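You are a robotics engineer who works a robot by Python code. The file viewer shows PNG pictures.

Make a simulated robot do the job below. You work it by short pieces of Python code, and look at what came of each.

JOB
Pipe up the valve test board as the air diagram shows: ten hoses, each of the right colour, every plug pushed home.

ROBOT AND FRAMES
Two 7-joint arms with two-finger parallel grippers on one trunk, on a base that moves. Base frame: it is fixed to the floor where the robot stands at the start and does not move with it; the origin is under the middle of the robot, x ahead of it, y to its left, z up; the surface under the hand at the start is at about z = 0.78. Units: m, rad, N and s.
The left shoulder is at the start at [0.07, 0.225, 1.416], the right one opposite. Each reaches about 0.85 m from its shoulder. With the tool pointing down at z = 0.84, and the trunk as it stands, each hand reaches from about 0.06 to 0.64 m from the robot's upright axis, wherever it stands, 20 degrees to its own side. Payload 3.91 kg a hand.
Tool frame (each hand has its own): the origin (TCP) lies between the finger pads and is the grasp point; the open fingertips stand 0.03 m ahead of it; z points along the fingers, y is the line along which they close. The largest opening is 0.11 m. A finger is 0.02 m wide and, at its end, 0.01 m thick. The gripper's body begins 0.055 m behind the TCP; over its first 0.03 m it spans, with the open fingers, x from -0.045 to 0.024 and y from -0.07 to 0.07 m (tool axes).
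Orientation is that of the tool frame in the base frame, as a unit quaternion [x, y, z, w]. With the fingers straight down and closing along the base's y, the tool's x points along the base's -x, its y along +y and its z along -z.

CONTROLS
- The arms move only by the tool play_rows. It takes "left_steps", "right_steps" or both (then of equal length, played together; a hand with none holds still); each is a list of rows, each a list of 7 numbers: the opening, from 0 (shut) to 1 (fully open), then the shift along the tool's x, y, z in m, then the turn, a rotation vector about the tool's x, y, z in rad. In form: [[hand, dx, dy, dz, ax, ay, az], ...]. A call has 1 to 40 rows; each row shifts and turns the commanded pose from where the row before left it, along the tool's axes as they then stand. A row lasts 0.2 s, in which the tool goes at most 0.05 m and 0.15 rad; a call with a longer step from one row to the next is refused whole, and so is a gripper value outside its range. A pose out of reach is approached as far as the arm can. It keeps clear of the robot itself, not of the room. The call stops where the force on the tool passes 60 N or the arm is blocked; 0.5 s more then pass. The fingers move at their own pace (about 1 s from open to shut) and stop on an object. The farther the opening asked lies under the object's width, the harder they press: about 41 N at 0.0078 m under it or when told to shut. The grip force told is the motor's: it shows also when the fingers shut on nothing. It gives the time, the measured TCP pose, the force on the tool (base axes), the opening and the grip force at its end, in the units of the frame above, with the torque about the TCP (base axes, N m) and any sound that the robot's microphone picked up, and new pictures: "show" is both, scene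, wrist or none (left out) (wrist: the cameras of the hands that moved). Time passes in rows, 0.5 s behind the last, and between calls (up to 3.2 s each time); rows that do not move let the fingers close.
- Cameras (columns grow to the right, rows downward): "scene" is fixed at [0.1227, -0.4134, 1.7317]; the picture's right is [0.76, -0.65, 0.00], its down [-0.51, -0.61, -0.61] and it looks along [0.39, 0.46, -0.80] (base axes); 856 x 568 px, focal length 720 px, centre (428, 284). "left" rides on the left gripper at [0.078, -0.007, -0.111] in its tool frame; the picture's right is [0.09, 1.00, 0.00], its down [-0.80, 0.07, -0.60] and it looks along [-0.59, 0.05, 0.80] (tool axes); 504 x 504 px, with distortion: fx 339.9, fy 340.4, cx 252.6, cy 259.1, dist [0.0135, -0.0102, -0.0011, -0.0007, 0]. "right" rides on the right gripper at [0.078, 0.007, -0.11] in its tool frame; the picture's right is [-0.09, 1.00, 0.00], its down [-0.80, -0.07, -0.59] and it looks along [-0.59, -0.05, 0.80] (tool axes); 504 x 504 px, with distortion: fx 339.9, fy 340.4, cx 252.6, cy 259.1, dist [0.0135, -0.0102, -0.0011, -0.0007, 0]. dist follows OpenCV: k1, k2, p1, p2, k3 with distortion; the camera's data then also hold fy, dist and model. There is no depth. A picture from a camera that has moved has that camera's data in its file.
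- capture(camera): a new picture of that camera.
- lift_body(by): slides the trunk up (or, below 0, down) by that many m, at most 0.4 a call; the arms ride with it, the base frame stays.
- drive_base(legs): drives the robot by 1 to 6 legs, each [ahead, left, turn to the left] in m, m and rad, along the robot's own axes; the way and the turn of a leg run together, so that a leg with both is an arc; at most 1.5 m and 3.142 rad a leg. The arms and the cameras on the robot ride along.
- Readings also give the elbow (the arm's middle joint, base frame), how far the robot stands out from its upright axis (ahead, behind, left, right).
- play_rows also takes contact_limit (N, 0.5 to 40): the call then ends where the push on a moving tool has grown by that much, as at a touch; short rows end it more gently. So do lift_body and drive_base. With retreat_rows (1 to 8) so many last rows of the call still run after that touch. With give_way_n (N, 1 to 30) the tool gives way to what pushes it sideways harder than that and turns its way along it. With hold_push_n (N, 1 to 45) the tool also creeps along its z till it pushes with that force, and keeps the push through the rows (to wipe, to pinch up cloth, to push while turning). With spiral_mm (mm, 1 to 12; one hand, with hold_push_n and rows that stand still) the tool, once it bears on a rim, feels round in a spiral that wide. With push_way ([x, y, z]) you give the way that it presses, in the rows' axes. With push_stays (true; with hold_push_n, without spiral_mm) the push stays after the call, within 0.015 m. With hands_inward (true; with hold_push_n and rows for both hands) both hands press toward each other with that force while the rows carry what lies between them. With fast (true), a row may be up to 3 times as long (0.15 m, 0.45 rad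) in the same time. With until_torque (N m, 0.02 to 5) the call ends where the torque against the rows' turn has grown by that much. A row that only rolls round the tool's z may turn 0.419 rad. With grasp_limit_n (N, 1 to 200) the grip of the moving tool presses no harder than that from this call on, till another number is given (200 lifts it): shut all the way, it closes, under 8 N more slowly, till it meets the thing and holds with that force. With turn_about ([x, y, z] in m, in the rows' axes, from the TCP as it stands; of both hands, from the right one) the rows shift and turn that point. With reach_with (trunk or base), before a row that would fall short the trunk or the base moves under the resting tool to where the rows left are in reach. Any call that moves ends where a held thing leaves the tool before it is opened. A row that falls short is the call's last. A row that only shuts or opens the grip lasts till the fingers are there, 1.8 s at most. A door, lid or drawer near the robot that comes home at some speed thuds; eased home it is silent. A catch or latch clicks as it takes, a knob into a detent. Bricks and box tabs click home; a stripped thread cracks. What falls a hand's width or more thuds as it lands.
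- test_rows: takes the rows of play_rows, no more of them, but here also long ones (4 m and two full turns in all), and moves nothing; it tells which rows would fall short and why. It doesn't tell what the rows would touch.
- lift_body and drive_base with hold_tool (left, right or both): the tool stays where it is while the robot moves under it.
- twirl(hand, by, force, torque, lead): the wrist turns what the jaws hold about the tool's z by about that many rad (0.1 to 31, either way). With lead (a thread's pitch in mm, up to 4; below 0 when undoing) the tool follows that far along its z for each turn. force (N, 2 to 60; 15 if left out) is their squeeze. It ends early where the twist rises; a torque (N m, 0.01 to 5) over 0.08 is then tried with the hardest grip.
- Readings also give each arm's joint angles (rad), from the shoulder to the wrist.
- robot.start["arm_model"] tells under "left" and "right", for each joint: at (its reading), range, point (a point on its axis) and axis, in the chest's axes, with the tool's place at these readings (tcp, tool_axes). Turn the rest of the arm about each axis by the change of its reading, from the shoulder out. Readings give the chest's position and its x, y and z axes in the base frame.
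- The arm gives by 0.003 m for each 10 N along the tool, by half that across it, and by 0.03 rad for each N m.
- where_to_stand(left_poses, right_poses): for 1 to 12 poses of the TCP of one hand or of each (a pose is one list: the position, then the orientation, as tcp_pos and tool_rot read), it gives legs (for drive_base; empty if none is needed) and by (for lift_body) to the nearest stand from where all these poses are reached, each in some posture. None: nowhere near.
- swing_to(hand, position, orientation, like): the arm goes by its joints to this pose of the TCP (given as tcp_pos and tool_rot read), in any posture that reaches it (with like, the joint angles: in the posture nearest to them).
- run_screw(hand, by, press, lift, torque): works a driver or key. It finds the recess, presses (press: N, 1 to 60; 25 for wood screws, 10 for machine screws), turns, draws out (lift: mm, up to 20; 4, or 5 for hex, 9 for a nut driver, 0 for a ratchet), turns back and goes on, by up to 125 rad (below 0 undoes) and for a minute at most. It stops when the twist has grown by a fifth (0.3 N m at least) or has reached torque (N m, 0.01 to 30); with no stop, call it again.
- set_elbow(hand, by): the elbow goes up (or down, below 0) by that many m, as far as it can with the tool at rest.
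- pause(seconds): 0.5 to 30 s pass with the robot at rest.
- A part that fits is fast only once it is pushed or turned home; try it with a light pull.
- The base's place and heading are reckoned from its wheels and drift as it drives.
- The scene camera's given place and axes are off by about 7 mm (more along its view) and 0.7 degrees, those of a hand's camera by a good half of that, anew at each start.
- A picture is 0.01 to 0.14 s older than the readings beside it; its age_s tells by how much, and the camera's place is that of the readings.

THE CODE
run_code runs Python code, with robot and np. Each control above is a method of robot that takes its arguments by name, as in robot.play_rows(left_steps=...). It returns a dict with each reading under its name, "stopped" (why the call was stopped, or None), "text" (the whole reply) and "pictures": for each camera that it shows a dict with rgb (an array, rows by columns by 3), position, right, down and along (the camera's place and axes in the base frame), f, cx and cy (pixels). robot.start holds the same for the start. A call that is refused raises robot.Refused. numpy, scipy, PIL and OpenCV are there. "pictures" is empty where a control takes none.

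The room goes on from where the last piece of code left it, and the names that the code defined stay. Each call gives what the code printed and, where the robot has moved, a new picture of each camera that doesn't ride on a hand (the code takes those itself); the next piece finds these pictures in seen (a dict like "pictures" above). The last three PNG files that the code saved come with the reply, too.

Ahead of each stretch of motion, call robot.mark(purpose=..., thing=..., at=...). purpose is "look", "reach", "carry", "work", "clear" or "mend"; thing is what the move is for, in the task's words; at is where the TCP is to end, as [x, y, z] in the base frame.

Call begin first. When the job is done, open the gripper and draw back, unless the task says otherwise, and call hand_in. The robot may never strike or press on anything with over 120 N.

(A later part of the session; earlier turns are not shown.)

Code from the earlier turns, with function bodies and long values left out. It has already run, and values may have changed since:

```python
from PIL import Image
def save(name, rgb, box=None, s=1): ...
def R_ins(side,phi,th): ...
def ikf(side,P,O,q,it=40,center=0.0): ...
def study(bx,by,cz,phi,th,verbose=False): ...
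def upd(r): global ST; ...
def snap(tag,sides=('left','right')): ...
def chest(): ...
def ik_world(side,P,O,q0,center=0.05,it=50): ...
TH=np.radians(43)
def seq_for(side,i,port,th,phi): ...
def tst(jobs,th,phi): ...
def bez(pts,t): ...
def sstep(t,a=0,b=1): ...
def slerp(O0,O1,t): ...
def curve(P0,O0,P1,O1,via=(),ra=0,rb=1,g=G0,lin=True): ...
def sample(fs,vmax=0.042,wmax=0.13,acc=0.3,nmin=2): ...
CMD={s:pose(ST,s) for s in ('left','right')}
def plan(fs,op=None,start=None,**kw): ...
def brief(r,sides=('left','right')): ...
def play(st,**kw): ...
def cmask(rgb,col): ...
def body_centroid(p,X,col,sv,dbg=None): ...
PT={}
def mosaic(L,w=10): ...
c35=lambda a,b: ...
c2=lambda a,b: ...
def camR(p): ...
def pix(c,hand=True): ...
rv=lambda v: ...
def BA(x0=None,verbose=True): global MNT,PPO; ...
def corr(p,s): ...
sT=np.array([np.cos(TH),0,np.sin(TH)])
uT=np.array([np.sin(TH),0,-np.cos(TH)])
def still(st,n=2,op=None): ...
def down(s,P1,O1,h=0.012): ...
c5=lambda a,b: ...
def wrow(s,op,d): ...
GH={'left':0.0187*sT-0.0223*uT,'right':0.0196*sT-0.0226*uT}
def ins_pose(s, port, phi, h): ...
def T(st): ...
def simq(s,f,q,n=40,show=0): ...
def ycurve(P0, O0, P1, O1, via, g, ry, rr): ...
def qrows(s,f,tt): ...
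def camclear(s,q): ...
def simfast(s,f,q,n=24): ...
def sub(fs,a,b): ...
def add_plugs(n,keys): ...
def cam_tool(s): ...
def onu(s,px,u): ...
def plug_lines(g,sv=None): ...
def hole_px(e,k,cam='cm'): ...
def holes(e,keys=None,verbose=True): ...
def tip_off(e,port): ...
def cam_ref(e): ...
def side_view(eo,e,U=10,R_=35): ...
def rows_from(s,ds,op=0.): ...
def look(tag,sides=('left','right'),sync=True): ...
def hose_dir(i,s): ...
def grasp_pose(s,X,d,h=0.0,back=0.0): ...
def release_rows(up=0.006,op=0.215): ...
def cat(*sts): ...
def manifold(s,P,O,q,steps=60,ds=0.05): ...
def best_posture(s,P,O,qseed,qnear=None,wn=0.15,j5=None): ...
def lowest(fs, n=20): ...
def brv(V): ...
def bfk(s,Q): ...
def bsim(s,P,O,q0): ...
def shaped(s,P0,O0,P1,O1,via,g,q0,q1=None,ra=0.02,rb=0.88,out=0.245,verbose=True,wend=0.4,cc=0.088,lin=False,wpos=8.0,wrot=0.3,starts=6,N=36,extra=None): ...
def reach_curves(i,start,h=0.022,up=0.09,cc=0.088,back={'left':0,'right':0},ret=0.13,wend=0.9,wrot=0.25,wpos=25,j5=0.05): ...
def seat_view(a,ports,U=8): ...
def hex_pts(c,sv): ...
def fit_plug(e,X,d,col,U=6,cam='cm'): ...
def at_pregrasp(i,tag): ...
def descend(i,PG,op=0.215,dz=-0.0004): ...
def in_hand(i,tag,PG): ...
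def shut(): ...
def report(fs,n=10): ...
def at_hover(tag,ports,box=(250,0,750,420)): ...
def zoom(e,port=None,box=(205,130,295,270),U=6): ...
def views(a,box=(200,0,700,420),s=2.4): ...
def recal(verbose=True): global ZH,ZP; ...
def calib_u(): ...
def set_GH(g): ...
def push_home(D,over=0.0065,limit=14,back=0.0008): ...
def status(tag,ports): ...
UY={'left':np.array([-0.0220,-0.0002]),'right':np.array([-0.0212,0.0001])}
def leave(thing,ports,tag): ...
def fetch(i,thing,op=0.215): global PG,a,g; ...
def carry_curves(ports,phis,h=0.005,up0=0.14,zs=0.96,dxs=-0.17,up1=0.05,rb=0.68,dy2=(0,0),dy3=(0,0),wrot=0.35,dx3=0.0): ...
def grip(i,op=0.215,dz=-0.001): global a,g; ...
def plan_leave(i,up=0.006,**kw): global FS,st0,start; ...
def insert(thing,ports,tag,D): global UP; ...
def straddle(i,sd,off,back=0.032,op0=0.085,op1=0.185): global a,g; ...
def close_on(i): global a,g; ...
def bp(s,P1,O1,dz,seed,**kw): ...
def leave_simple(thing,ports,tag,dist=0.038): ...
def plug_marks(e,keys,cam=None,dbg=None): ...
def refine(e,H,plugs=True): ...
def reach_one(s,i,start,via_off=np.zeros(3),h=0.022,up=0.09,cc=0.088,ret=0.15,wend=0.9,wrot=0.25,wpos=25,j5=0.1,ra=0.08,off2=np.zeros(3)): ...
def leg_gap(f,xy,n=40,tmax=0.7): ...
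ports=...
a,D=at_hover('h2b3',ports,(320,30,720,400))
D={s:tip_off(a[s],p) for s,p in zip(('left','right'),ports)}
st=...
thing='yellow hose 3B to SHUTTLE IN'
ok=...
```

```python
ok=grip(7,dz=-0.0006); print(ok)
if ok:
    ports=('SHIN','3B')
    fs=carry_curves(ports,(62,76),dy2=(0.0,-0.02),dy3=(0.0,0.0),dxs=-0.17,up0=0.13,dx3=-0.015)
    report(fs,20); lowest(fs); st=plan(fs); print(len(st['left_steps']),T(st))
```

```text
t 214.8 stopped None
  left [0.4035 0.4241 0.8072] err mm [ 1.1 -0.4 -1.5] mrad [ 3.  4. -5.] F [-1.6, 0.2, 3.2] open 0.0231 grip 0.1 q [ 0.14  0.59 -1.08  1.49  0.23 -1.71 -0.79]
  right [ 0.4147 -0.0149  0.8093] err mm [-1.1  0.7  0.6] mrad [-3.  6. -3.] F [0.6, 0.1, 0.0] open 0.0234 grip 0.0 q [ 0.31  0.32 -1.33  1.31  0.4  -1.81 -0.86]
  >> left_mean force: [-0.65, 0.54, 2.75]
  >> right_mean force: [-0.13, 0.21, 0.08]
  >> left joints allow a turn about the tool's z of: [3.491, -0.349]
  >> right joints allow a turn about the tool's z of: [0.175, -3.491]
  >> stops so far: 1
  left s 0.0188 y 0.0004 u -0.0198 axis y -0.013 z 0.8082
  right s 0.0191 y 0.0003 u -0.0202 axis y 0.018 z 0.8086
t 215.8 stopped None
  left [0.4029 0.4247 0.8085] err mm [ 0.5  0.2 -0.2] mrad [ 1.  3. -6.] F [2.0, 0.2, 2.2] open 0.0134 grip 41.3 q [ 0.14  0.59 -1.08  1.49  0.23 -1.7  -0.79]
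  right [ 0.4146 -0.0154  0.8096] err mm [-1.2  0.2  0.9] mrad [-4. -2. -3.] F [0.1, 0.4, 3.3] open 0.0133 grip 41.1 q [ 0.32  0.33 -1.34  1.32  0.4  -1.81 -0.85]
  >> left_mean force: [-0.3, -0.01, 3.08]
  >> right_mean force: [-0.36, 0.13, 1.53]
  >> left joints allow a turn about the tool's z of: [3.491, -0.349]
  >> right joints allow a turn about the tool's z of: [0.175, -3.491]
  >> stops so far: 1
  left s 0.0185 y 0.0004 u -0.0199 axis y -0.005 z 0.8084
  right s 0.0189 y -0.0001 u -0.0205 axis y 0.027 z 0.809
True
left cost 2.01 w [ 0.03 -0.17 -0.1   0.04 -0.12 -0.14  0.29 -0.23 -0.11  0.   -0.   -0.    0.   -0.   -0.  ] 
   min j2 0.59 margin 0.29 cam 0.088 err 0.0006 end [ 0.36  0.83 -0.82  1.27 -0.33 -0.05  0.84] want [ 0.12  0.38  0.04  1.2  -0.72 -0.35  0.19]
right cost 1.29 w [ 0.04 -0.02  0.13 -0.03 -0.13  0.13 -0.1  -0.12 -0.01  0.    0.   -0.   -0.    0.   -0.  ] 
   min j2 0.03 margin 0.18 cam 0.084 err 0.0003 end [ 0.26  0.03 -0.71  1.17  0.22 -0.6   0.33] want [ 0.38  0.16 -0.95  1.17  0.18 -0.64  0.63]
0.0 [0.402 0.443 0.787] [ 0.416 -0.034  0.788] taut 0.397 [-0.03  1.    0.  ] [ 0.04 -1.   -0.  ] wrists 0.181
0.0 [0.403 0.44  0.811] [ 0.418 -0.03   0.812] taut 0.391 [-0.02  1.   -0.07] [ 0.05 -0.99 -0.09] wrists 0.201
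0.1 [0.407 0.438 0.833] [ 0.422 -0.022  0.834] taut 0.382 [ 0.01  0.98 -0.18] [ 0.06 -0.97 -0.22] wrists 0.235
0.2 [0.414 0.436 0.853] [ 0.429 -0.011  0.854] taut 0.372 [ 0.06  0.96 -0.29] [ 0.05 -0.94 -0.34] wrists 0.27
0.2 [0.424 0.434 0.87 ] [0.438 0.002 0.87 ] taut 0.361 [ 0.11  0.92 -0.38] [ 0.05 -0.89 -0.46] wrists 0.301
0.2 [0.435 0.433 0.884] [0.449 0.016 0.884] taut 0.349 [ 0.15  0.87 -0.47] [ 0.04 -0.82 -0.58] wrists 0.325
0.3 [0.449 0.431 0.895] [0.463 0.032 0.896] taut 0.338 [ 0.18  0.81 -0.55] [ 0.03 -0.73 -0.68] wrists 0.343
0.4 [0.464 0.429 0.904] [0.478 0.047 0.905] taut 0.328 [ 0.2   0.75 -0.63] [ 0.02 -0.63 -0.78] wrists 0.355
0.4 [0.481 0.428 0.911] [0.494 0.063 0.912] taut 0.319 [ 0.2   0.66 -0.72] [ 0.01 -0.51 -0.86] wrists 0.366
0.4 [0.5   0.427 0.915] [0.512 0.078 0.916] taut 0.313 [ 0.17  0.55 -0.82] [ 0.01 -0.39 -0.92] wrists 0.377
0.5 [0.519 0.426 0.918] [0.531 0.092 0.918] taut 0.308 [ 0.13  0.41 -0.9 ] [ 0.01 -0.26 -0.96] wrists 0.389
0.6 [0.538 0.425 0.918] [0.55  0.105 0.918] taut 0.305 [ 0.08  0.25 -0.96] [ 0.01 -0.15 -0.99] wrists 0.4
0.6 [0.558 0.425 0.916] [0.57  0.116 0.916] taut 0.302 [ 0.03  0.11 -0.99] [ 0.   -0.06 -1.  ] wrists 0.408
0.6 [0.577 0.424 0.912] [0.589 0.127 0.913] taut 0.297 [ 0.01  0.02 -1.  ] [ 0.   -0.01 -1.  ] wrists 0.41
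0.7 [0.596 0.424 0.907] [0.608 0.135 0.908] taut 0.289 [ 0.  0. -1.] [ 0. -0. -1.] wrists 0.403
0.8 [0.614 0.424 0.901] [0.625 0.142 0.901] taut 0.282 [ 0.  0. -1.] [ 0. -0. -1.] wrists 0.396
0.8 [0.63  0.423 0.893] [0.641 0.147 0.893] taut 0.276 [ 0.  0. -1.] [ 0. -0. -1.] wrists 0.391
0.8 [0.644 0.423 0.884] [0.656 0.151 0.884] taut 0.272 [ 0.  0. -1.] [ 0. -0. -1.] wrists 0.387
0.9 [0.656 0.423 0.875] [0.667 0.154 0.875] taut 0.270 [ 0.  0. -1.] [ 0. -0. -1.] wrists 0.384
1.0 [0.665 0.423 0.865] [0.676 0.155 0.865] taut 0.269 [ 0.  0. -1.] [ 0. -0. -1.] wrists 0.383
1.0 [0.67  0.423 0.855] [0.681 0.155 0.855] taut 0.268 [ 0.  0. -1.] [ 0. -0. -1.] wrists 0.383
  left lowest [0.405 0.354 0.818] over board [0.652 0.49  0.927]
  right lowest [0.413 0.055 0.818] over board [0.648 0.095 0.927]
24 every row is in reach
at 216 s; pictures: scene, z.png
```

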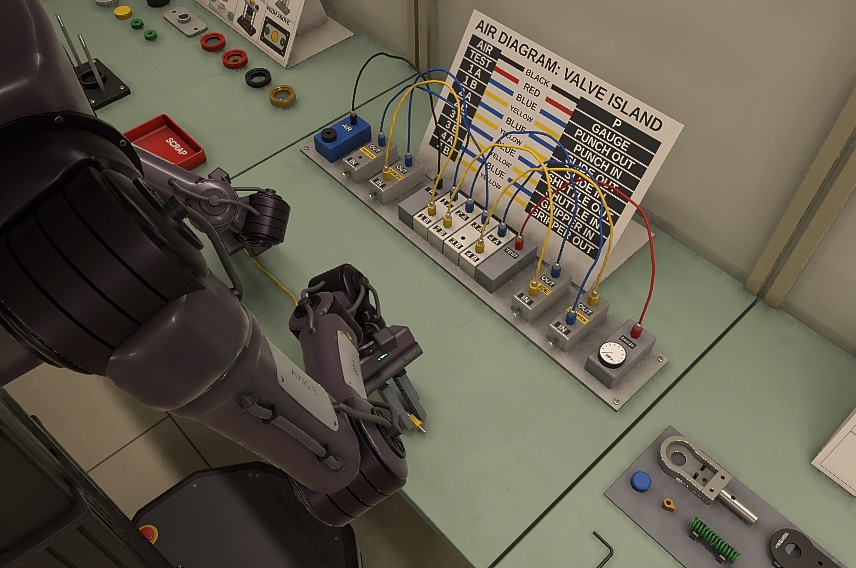

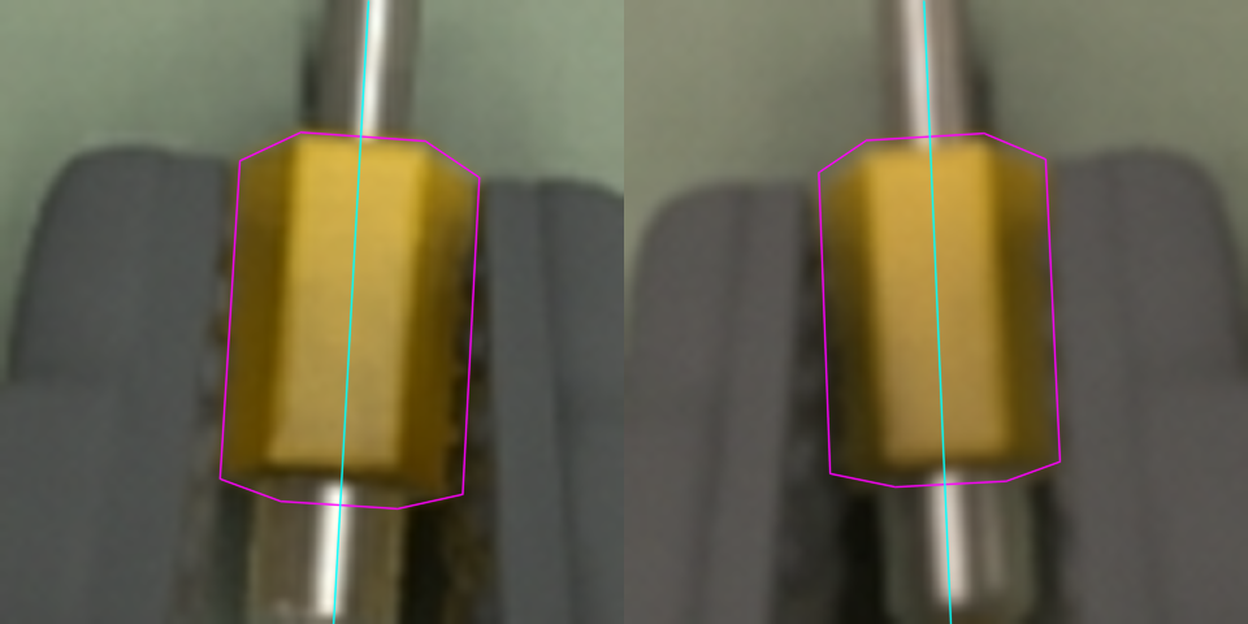

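```python
for ph in (72,80):
    f2=carry_curves(ports,(ph,76),dy2=(0.0,-0.02),dy3=(0.0,0.0),dxs=-0.17,up0=0.13,dx3=-0.015)
    s2=plan(f2); print(ph,len(s2['left_steps']),T(s2)); globals()['fs%d'%ph]=f2
print(PT['AIR'])
```

```text
left cost 1.89 w [ 0.02 -0.15 -0.07  0.04 -0.11 -0.16  0.29 -0.18 -0.08  0.   -0.   -0.    0.   -0.   -0.  ] 
   min j2 0.59 margin 0.29 cam 0.087 err 0.0005 end [ 0.25  0.78 -0.71  1.34 -0.24 -0.23  0.88] want [ 0.04  0.31  0.04  1.31 -0.53 -0.44  0.23]
right cost 1.29 w [ 0.04 -0.02  0.13 -0.03 -0.13  0.13 -0.1  -0.12 -0.01  0.    0.   -0.   -0.    0.   -0.  ] 
   min j2 0.03 margin 0.18 cam 0.084 err 0.0003 end [ 0.26  0.03 -0.71  1.17  0.22 -0.6   0.33] want [ 0.38  0.16 -0.95  1.17  0.18 -0.64  0.63]
72 24 every row is in reach
left cost 1.75 w [-0.03 -0.14 -0.04  0.07 -0.1  -0.23  0.28 -0.1  -0.03  0.   -0.   -0.    0.   -0.   -0.  ] 
   min j2 0.52 margin 0.29 cam 0.089 err 0.0004 end [ 0.05  0.52 -0.3   1.38 -0.27 -0.41  0.59] want [-0.    0.25  0.04  1.37 -0.37 -0.5   0.23]
right cost 1.29 w [ 0.04 -0.02  0.13 -0.03 -0.13  0.13 -0.1  -0.12 -0.01  0.    0.   -0.   -0.    0.   -0.  ] 
   min j2 0.03 margin 0.18 cam 0.084 err 0.0003 end [ 0.26  0.03 -0.71  1.17  0.22 -0.6   0.33] want [ 0.38  0.16 -0.95  1.17  0.18 -0.64  0.63]
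80 24 every row is in reach
[0.7184 0.5074 0.8267]
at 216 s; pictures: scene
```

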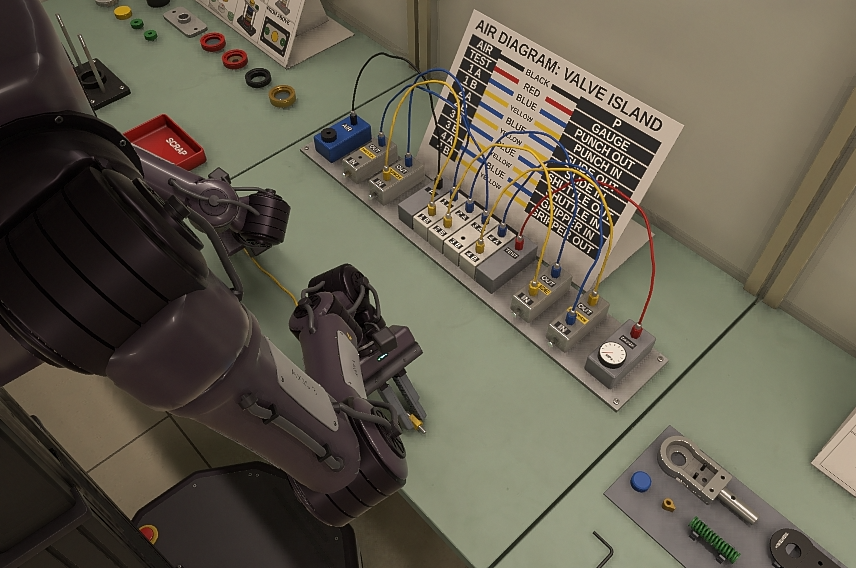

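```python
fs=fs80; report(fs,10); lowest(fs); st=plan(fs)
robot.mark(purpose='carry',thing=thing,at=[float(x) for x in fs['left'](1)[0]])
r=play(still(st,1)); a,D=at_hover('h3b',ports,(280,20,640,350))
```

```text
0.0 [0.402 0.443 0.787] [ 0.416 -0.034  0.788] taut 0.397 [-0.03  1.    0.  ] [ 0.04 -1.   -0.  ] wrists 0.181
0.1 [0.407 0.438 0.833] [ 0.422 -0.022  0.834] taut 0.382 [-0.05  0.98 -0.21] [ 0.06 -0.97 -0.22] wrists 0.238
0.2 [0.424 0.434 0.869] [0.438 0.002 0.87 ] taut 0.361 [ 0.02  0.91 -0.41] [ 0.05 -0.89 -0.46] wrists 0.296
0.3 [0.449 0.431 0.895] [0.463 0.032 0.896] taut 0.338 [ 0.04  0.82 -0.57] [ 0.03 -0.73 -0.68] wrists 0.326
0.4 [0.482 0.428 0.911] [0.494 0.063 0.912] taut 0.319 [ 0.    0.66 -0.75] [ 0.01 -0.51 -0.86] wrists 0.335
0.5 [0.519 0.426 0.918] [0.531 0.092 0.918] taut 0.308 [-0.01  0.4  -0.92] [ 0.01 -0.26 -0.96] wrists 0.346
0.6 [0.558 0.425 0.916] [0.57  0.116 0.916] taut 0.302 [-0.    0.1  -0.99] [ 0.   -0.06 -1.  ] wrists 0.361
0.7 [0.596 0.424 0.907] [0.608 0.135 0.908] taut 0.289 [ 0.  0. -1.] [ 0. -0. -1.] wrists 0.356
0.8 [0.63  0.423 0.893] [0.641 0.147 0.893] taut 0.276 [ 0.  0. -1.] [ 0. -0. -1.] wrists 0.343
0.9 [0.656 0.423 0.875] [0.667 0.154 0.875] taut 0.270 [ 0.  0. -1.] [ 0. -0. -1.] wrists 0.337
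1.0 [0.67  0.423 0.855] [0.681 0.155 0.855] taut 0.268 [ 0.  0. -1.] [ 0. -0. -1.] wrists 0.335
  left lowest [0.405 0.354 0.818] over board [0.632 0.481 0.927]
  right lowest [0.413 0.055 0.818] over board [0.648 0.095 0.927]
t 221.3 stopped None
  left [0.6495 0.4276 0.8725] err mm [ 1.4  0.3 -0.9] mrad [ 2.  4. -4.] F [0.2, -0.6, 0.0] open 0.0134 grip 41.0 q [ 0.04  0.52 -0.3   1.4  -0.27 -0.42  0.58]
  right [0.66   0.1491 0.8739] err mm [-0.3 -0.9  0.1] mrad [-0.  1.  3.] F [-1.0, 0.8, 0.3] open 0.0133 grip 41.0 q [ 0.23  0.03 -0.7   1.2   0.23 -0.6   0.3 ]
  >> left joints allow a turn about the tool's z of: [4.887, -2.269]
  >> right joints allow a turn about the tool's z of: [0.524, -5.585]
  >> stops so far: 1
  left refine [ 0.1 -0.4  0.  -0.1  0.2  0.2] rms sig 0.49 ['SHIN'] ['PUIN', 'PUOUT']
  left SHIN port-tip mm [-1.73 -0.08 -3.41] lat -0.39 depth 1.69 axis [-0.005  0.001 -1.   ]
  right refine [ 2.1  0.5 -0.1 -0.7 -0.4 -1. ] rms sig 0.77 ['3B'] ['1B', 'TEST', '1A', '4B']
  right 3B port-tip mm [-2.42 -0.15 -4.48] lat 0.46 depth 2.38 axis [-0.    -0.003 -1.   ]
at 222 s; pictures: scene, h.png, s.png, z.png
```

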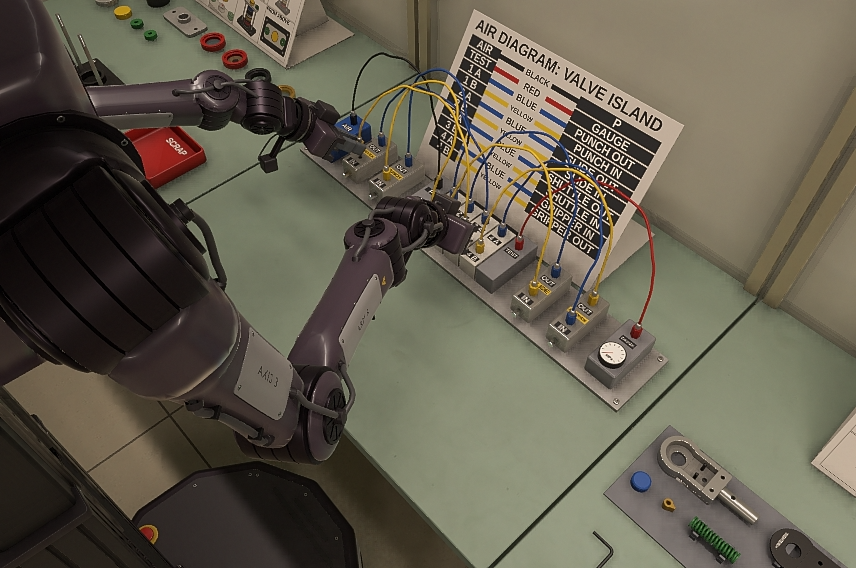

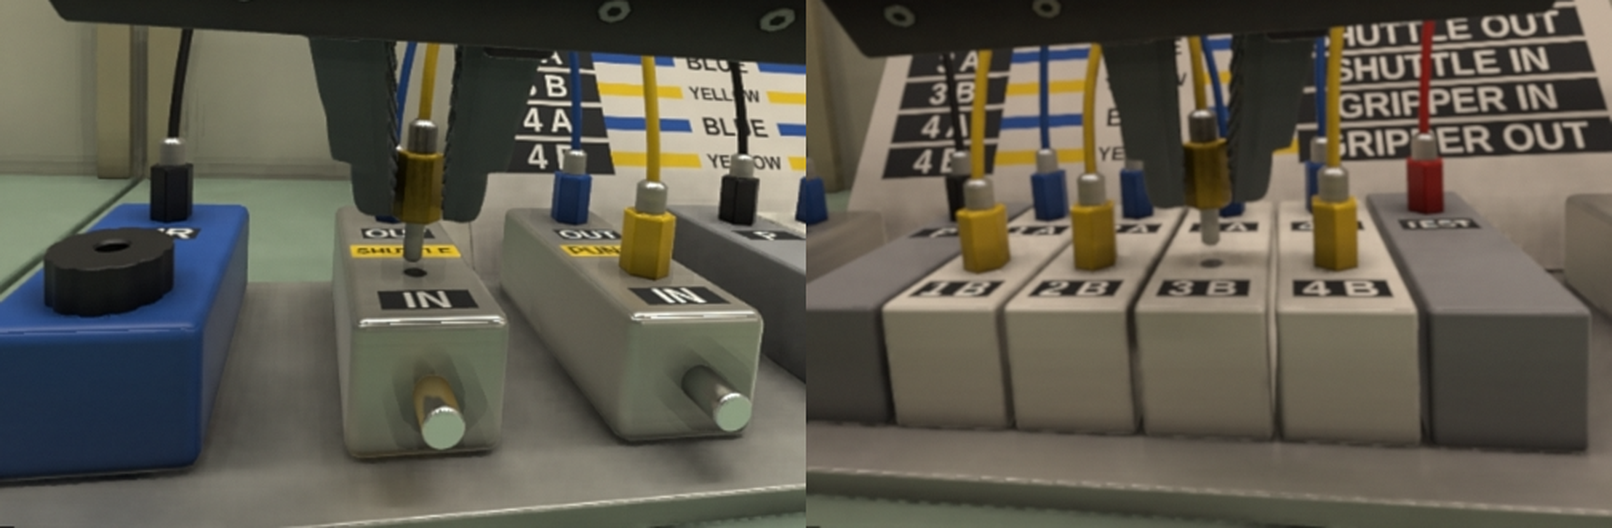

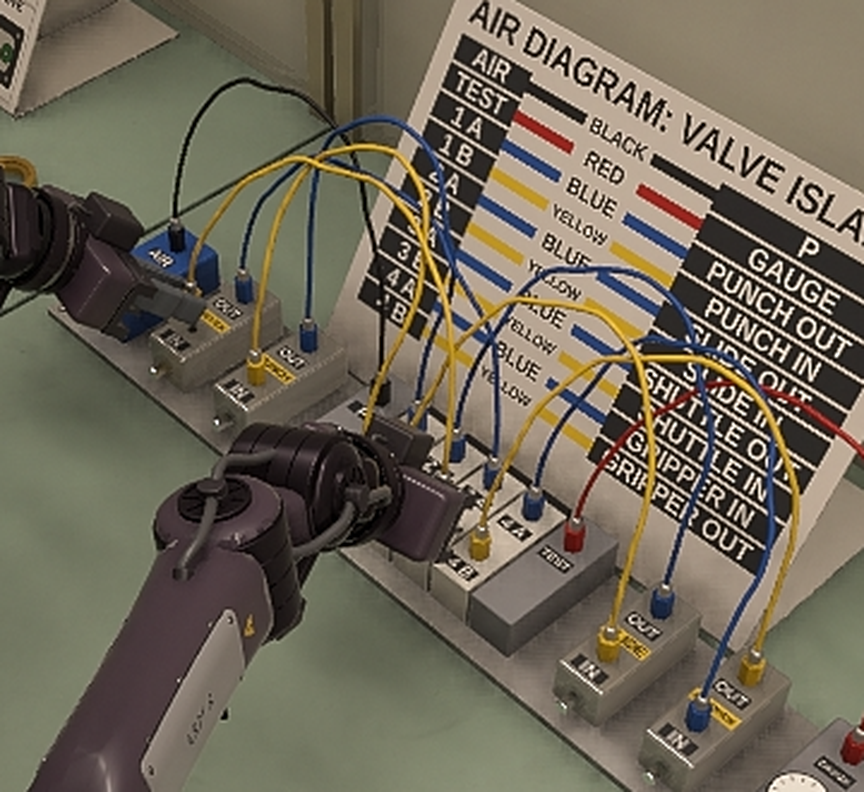

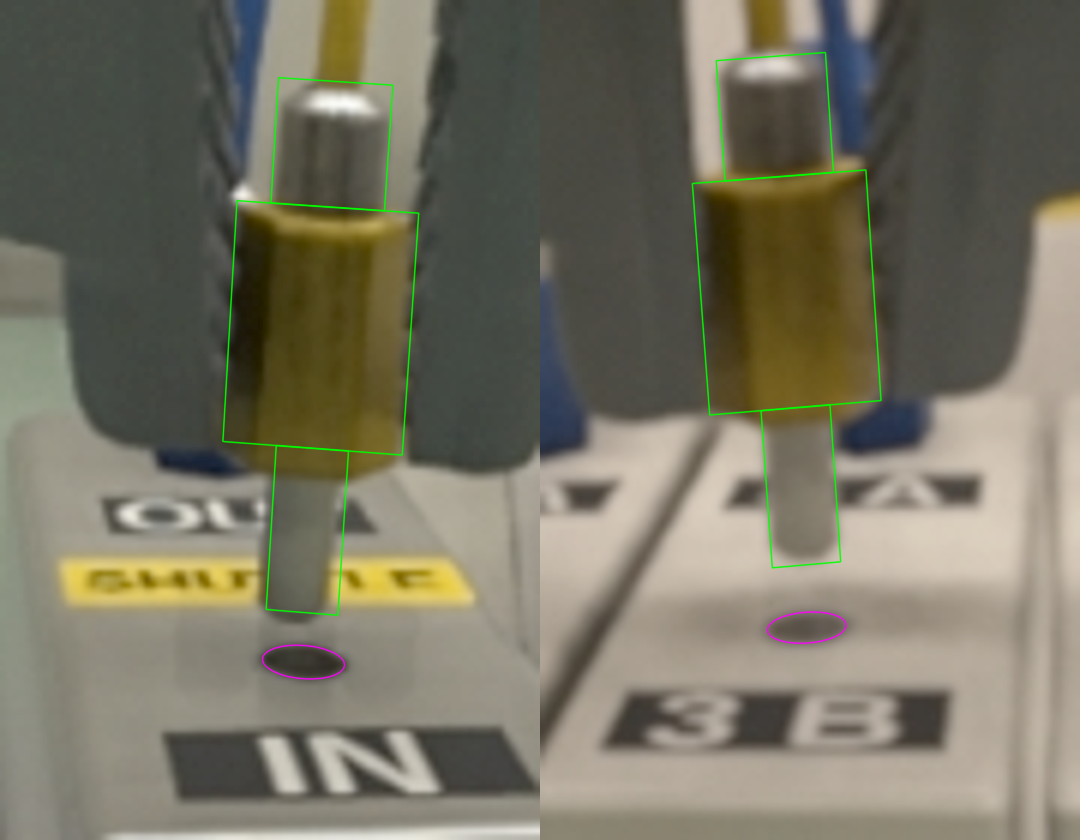

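```python
print(GH,sT,uT)
GH['left']=0.0191*sT-0.0207*uT+np.array([0,0.0005,0])
a,D=at_hover('h3b2',ports,(280,20,640,350))
```

```text
{'left': array([-0.0016, -0.0002,  0.0286]), 'right': array([-0.0008,  0.0001,  0.0282])} [0.7314 0.     0.682 ] [ 0.682   0.     -0.7314]
  left refine [ 0.1 -0.3 -0.1 -0.2  0.2  0.3] rms sig 0.46 ['SHIN'] ['PUIN', 'PUOUT']
  left SHIN port-tip mm [-0.6  -1.11 -2.49] lat -1.20 depth 0.39 axis [-0.005  0.001 -1.   ]
  right refine [ 2.1  0.6 -0.1 -0.7 -0.4 -1. ] rms sig 0.75 ['3B'] ['1B', 'TEST', '1A', '4B']
  right 3B port-tip mm [-2.42 -0.16 -4.48] lat 0.44 depth 2.39 axis [-0.    -0.003 -1.   ]
at 222 s; pictures: h.png, s.png, z.png
```

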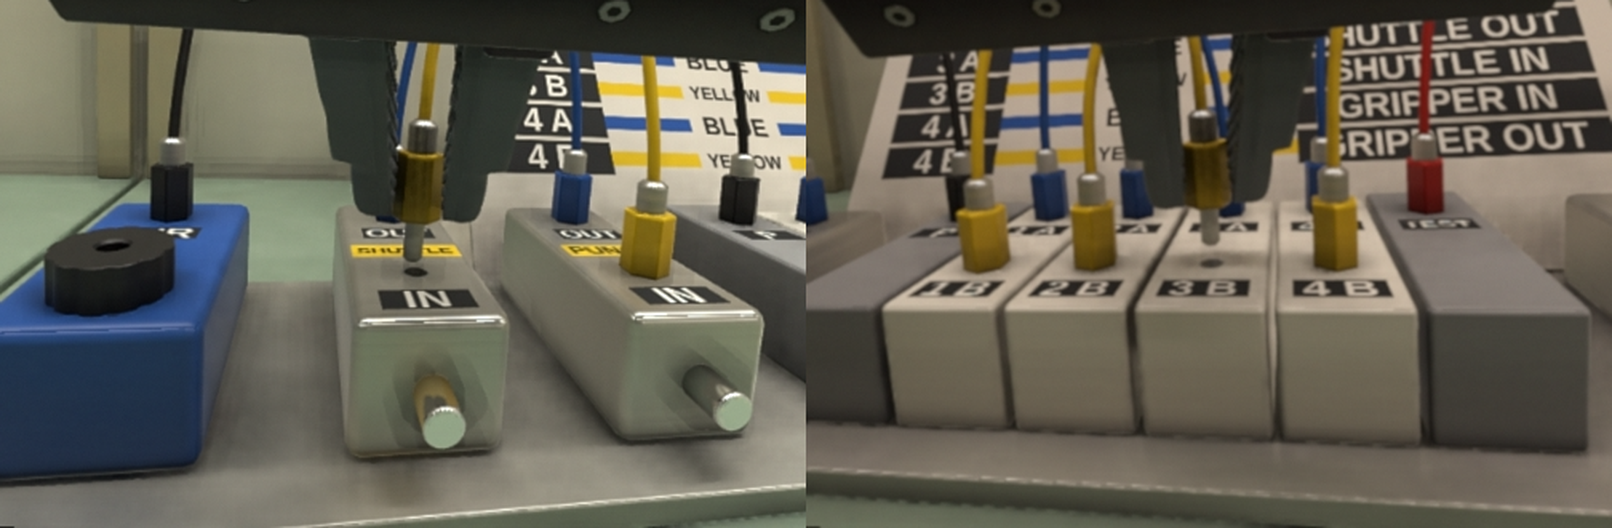

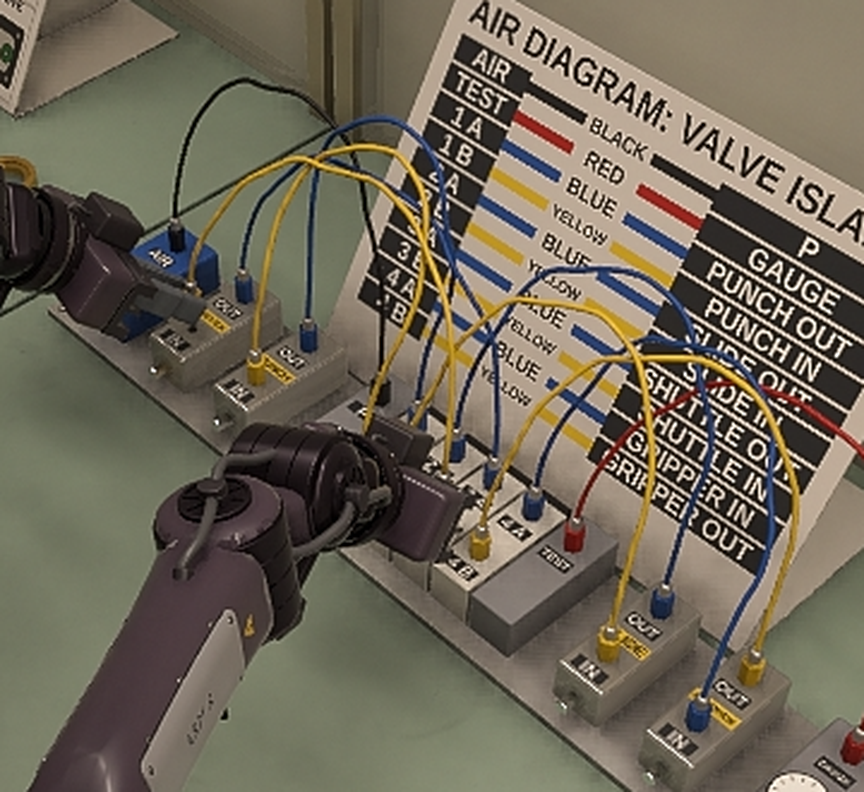

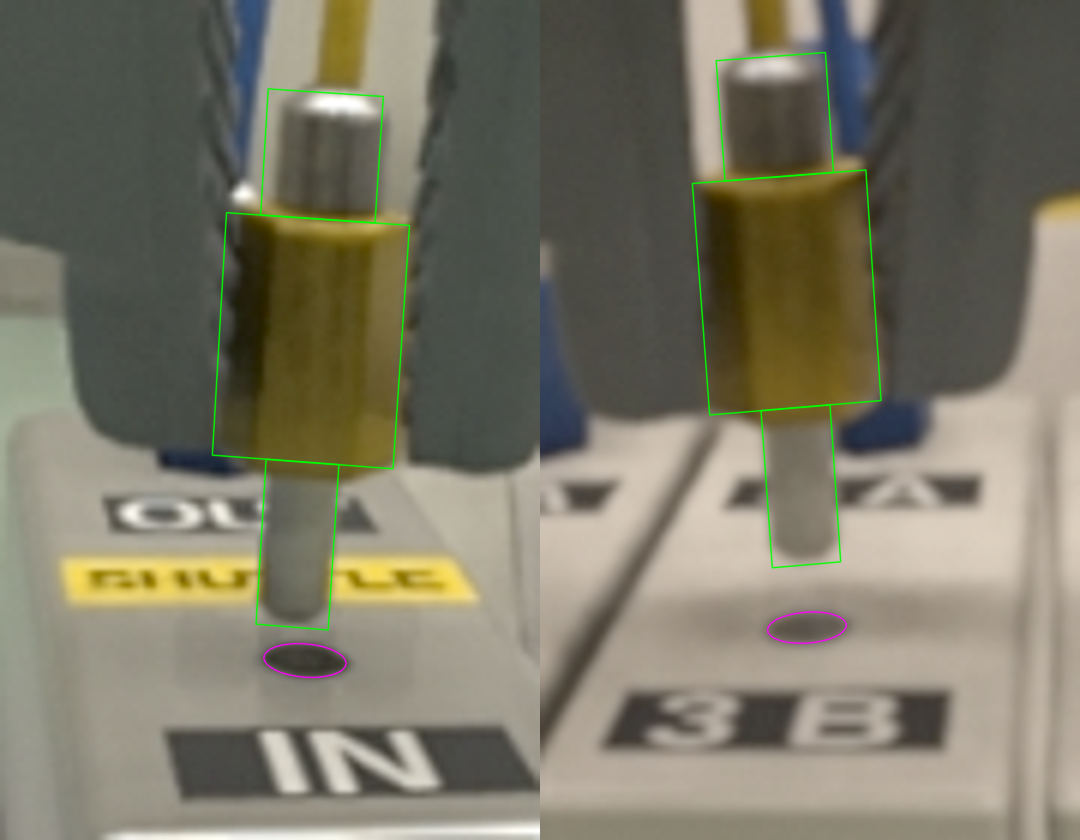

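```python
GH['left']=0.0189*sT+UY['left'][0]*uT+np.array([0,0.0003,0])
D={s:tip_off(a[s],p) for s,p in zip(('left','right'),ports)}
save('z0.png',np.hstack([zoom(a['left'],ports[0]),zoom(a['right'],ports[1])]))
ok=insert(thing,ports,'i3b',D)
```

```text
left SHIN port-tip mm [-1.85 -0.68 -2.68] lat -1.00 depth 1.70 axis [-0.005  0.001 -1.   ]
  right 3B port-tip mm [-2.42 -0.16 -4.48] lat 0.44 depth 2.39 axis [-0.    -0.003 -1.   ]
t 224.3 stopped None
  left [0.6458 0.4259 0.8548] err mm [-1.5 -1.4  5. ] mrad [ -6. -16.  -0.] F [-1.4, -0.4, 10.0] open 0.0134 grip 41.5 q [ 0.05  0.5  -0.31  1.33 -0.23 -0.36  0.55]
  right [0.6573 0.1499 0.8562] err mm [-0.1  0.5  6.8] mrad [  5. -13.  -3.] F [1.1, -0.8, 8.1] open 0.0133 grip 41.0 q [ 0.24  0.01 -0.7   1.12  0.24 -0.53  0.3 ]
  >> left_mean force: [-1.93, -0.08, 10.44]
  >> right_mean force: [0.06, -0.92, 8.77]
  >> left joints allow a turn about the tool's z of: [5.061, -2.269]
  >> right joints allow a turn about the tool's z of: [0.524, -5.585]
  >> heard: snap, snap
  >> stops so far: 1
  left refine [ 0.4  0.5 -0.1  0.2  0.2  0.9] rms sig 0.81 [] ['PUIN', 'PUOUT']
  left SHIN port-tip mm [ 0.59 -0.41 13.58] lat -0.33 depth -0.65 axis [ 0.01  -0.004 -1.   ]
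  right refine [ 1.9 -0.3 -0.8 -0.6  0.1 -0.2] rms sig 0.7 [] ['1B', 'TEST', '1A']
  right 3B port-tip mm [ 0.02  0.44 13.43] lat 0.38 depth -0.12 axis [ 0.014  0.    -1.   ]
home
at 224 s; pictures: scene, z0.png, z.png
```

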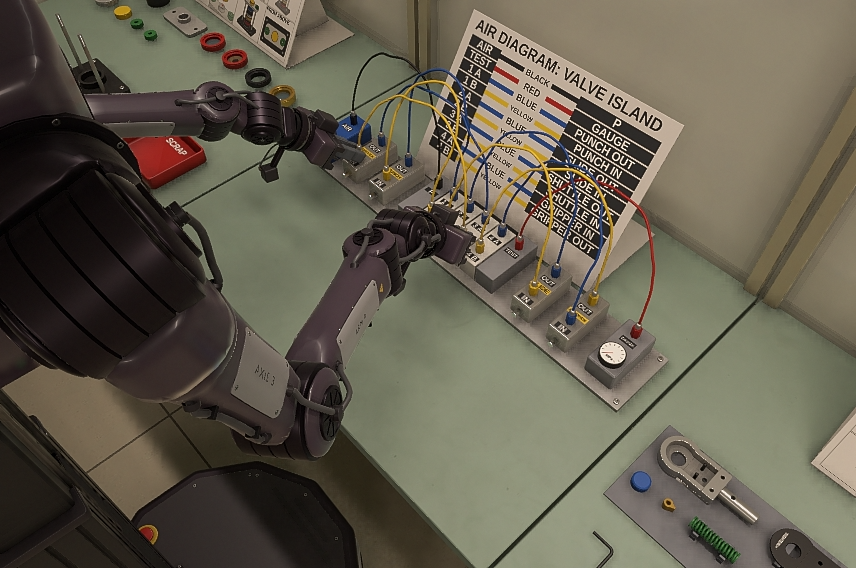

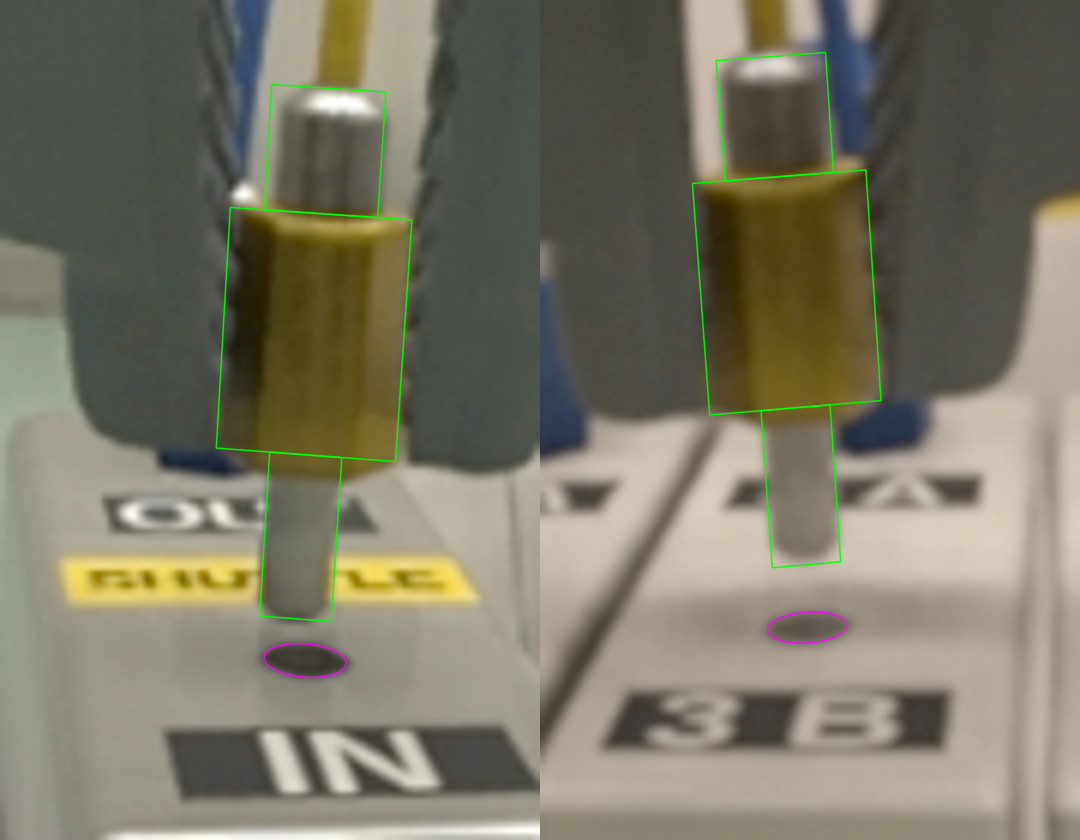

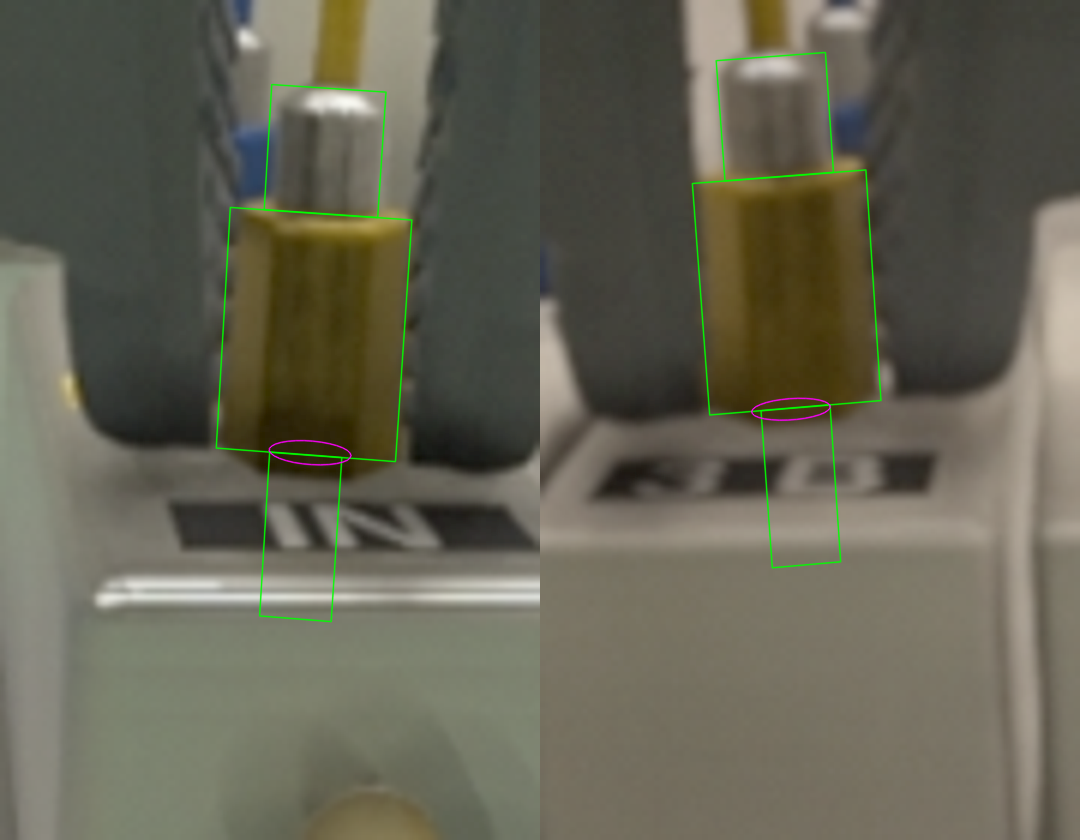

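```python
ok=leave_simple(thing,ports,'l3b',dist=0.042); print(ok)
a=look('l3b2',sync=False); views(a,(280,20,700,420))
```

```text
t 226.2 stopped None
  left [0.6152 0.4333 0.8837] err mm [-2.1  0.6 -0.4] mrad [-2. -1.  1.] F [-0.6, 0.1, 0.3] open 0.0236 grip 0.0 q [-0.09  0.58 -0.25  1.54 -0.26 -0.44  0.61]
  right [0.6276 0.1417 0.8853] err mm [ 0.  -0.3  1.7] mrad [ 0.  3. -2.] F [-0.5, -0.4, 1.0] open 0.0232 grip 0.1 q [ 0.13  0.09 -0.71  1.37  0.27 -0.66  0.27]
  >> left joints allow a turn about the tool's z of: [4.887, -2.269]
  >> right joints allow a turn about the tool's z of: [0.698, -5.585]
  >> stops so far: 1
  left refine [-0.  -0.6  0.1 -0.4  0.1 -0.4] rms sig 0.47 [] ['PUIN', 'PUOUT']
  right refine [ 1.5  0.1 -0.4 -0.6 -0.1 -0.1] rms sig 0.61 [] ['1B', 'TEST', '1A']
True
at 226 s; pictures: scene, seat.png, h.png, s.png
```

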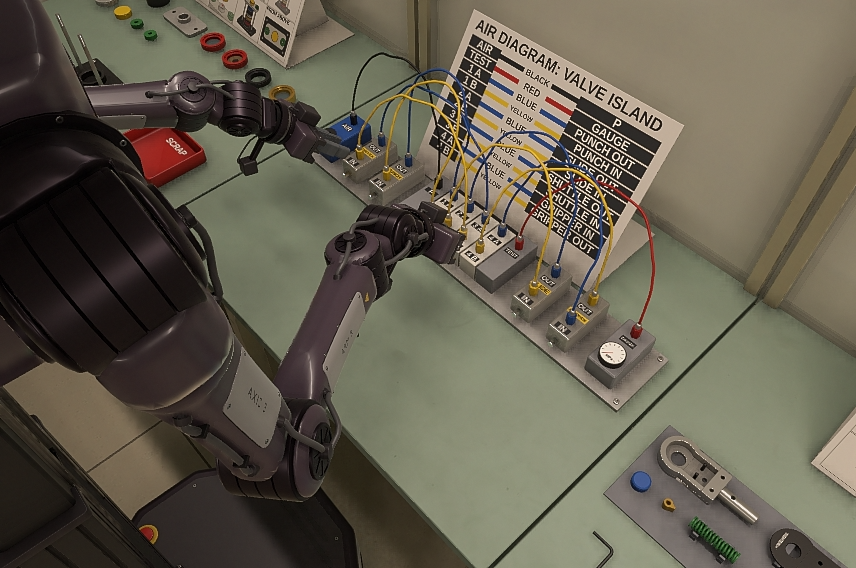

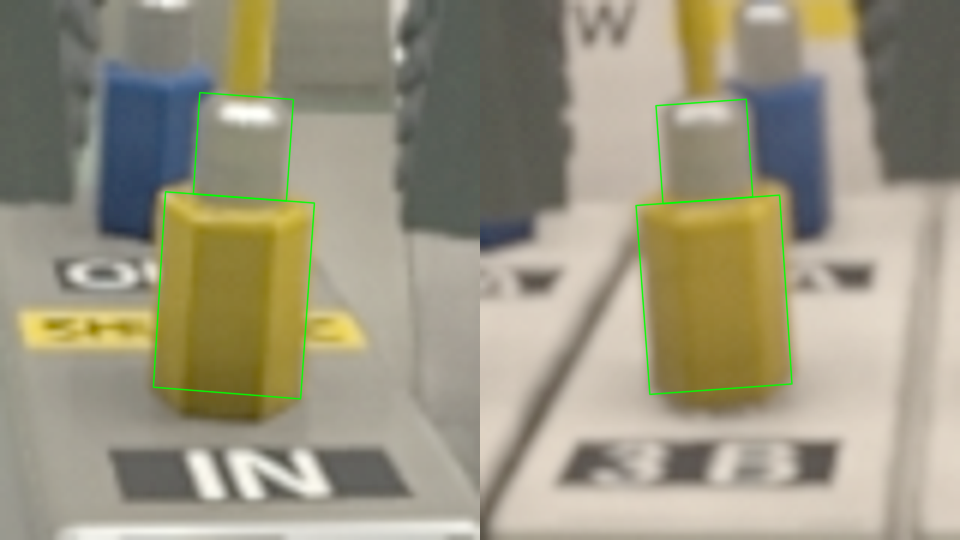

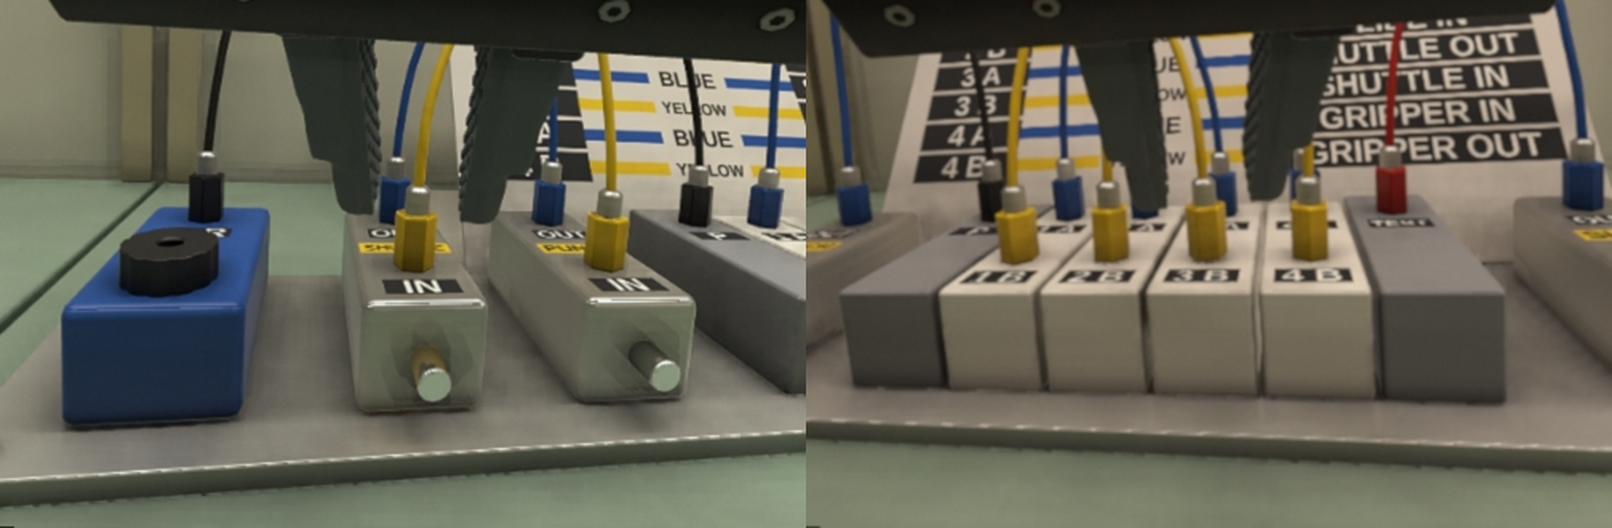

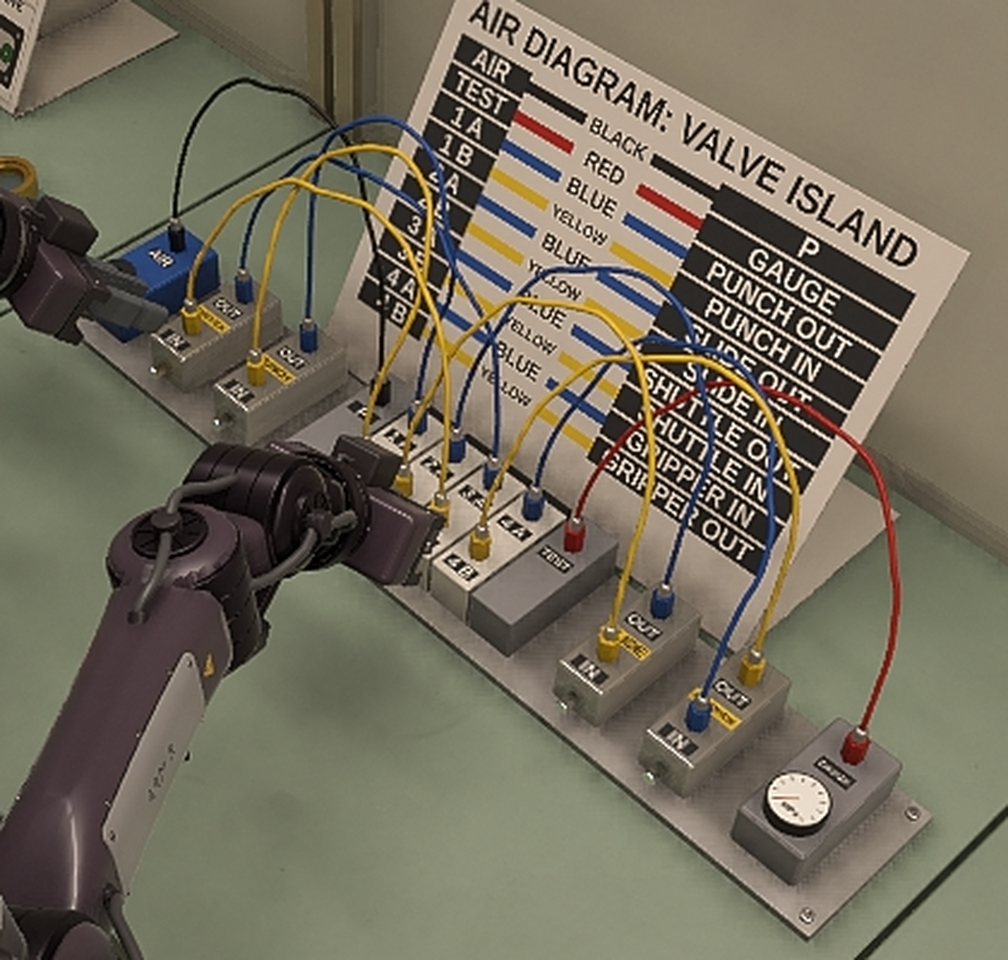

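```python
fs={}
for s,P1,phi in (('left',np.array([0.50,0.41,0.93]),90),('right',np.array([0.50,0.02,0.93]),88)):
    P0,O0=CMD[s]; O1=R_ins(s,np.radians(phi),TH)
    fs[s]=curve(P0,O0,P1,O1,via=[P0-0.07*O0[:,2]+np.array([-0.02,0,0])])
opf=lambda t: float(0.215+0.785*np.clip((t-0.25)/0.6,0,1))
st=plan(fs,{'left':opf,'right':opf}); print(len(st['left_steps']),T(st))
for t in np.linspace(0,1,6): print([fs[s](t)[0].round(3) for s in fs])
if 'every row' in T(st):
    robot.mark(purpose='clear',thing='valve test board',at=[0.50,0.41,0.93])
    r=play(still(st,1)); a=look('fin')
    save('h.png',np.hstack([a[s]['p']['rgb'][:330][::-1,::-1] for s in a]),None,2)
    save('s.png',robot.capture(camera='scene')['pictures']['scene']['rgb'],(290,0,700,420),3)
```

```text
8 every row is in reach
[array([0.617, 0.433, 0.884]), array([0.628, 0.142, 0.884])]
[array([0.583, 0.435, 0.908]), array([0.593, 0.132, 0.907])]
[array([0.554, 0.434, 0.924]), array([0.563, 0.115, 0.923])]
[array([0.531, 0.43 , 0.933]), array([0.537, 0.091, 0.933])]
[array([0.513, 0.422, 0.935]), array([0.516, 0.059, 0.935])]
[array([0.5 , 0.41, 0.93]), array([0.5 , 0.02, 0.93])]
t 228.1 stopped None
  left [0.4989 0.4097 0.9294] err mm [-1.1 -0.3 -0.6] mrad [-2.  2.  4.] F [-0.7, 0.4, 0.0] open 0.11 grip 0.1 q [-0.53  0.61 -0.22  2.02  0.11 -0.62  0.58]
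  right [0.4983 0.0188 0.9305] err mm [-1.7 -1.2  0.5] mrad [-2. -5.  1.] F [0.1, 0.4, -0.1] open 0.1099 grip 0.0 q [-0.27  0.46 -0.72  1.96  0.6  -0.74  0.26]
  >> left joints allow a turn about the tool's z of: [4.189, -2.094]
  >> right joints allow a turn about the tool's z of: [1.92, -5.411]
  >> stops so far: 1
at 228 s; pictures: scene, s.png
```

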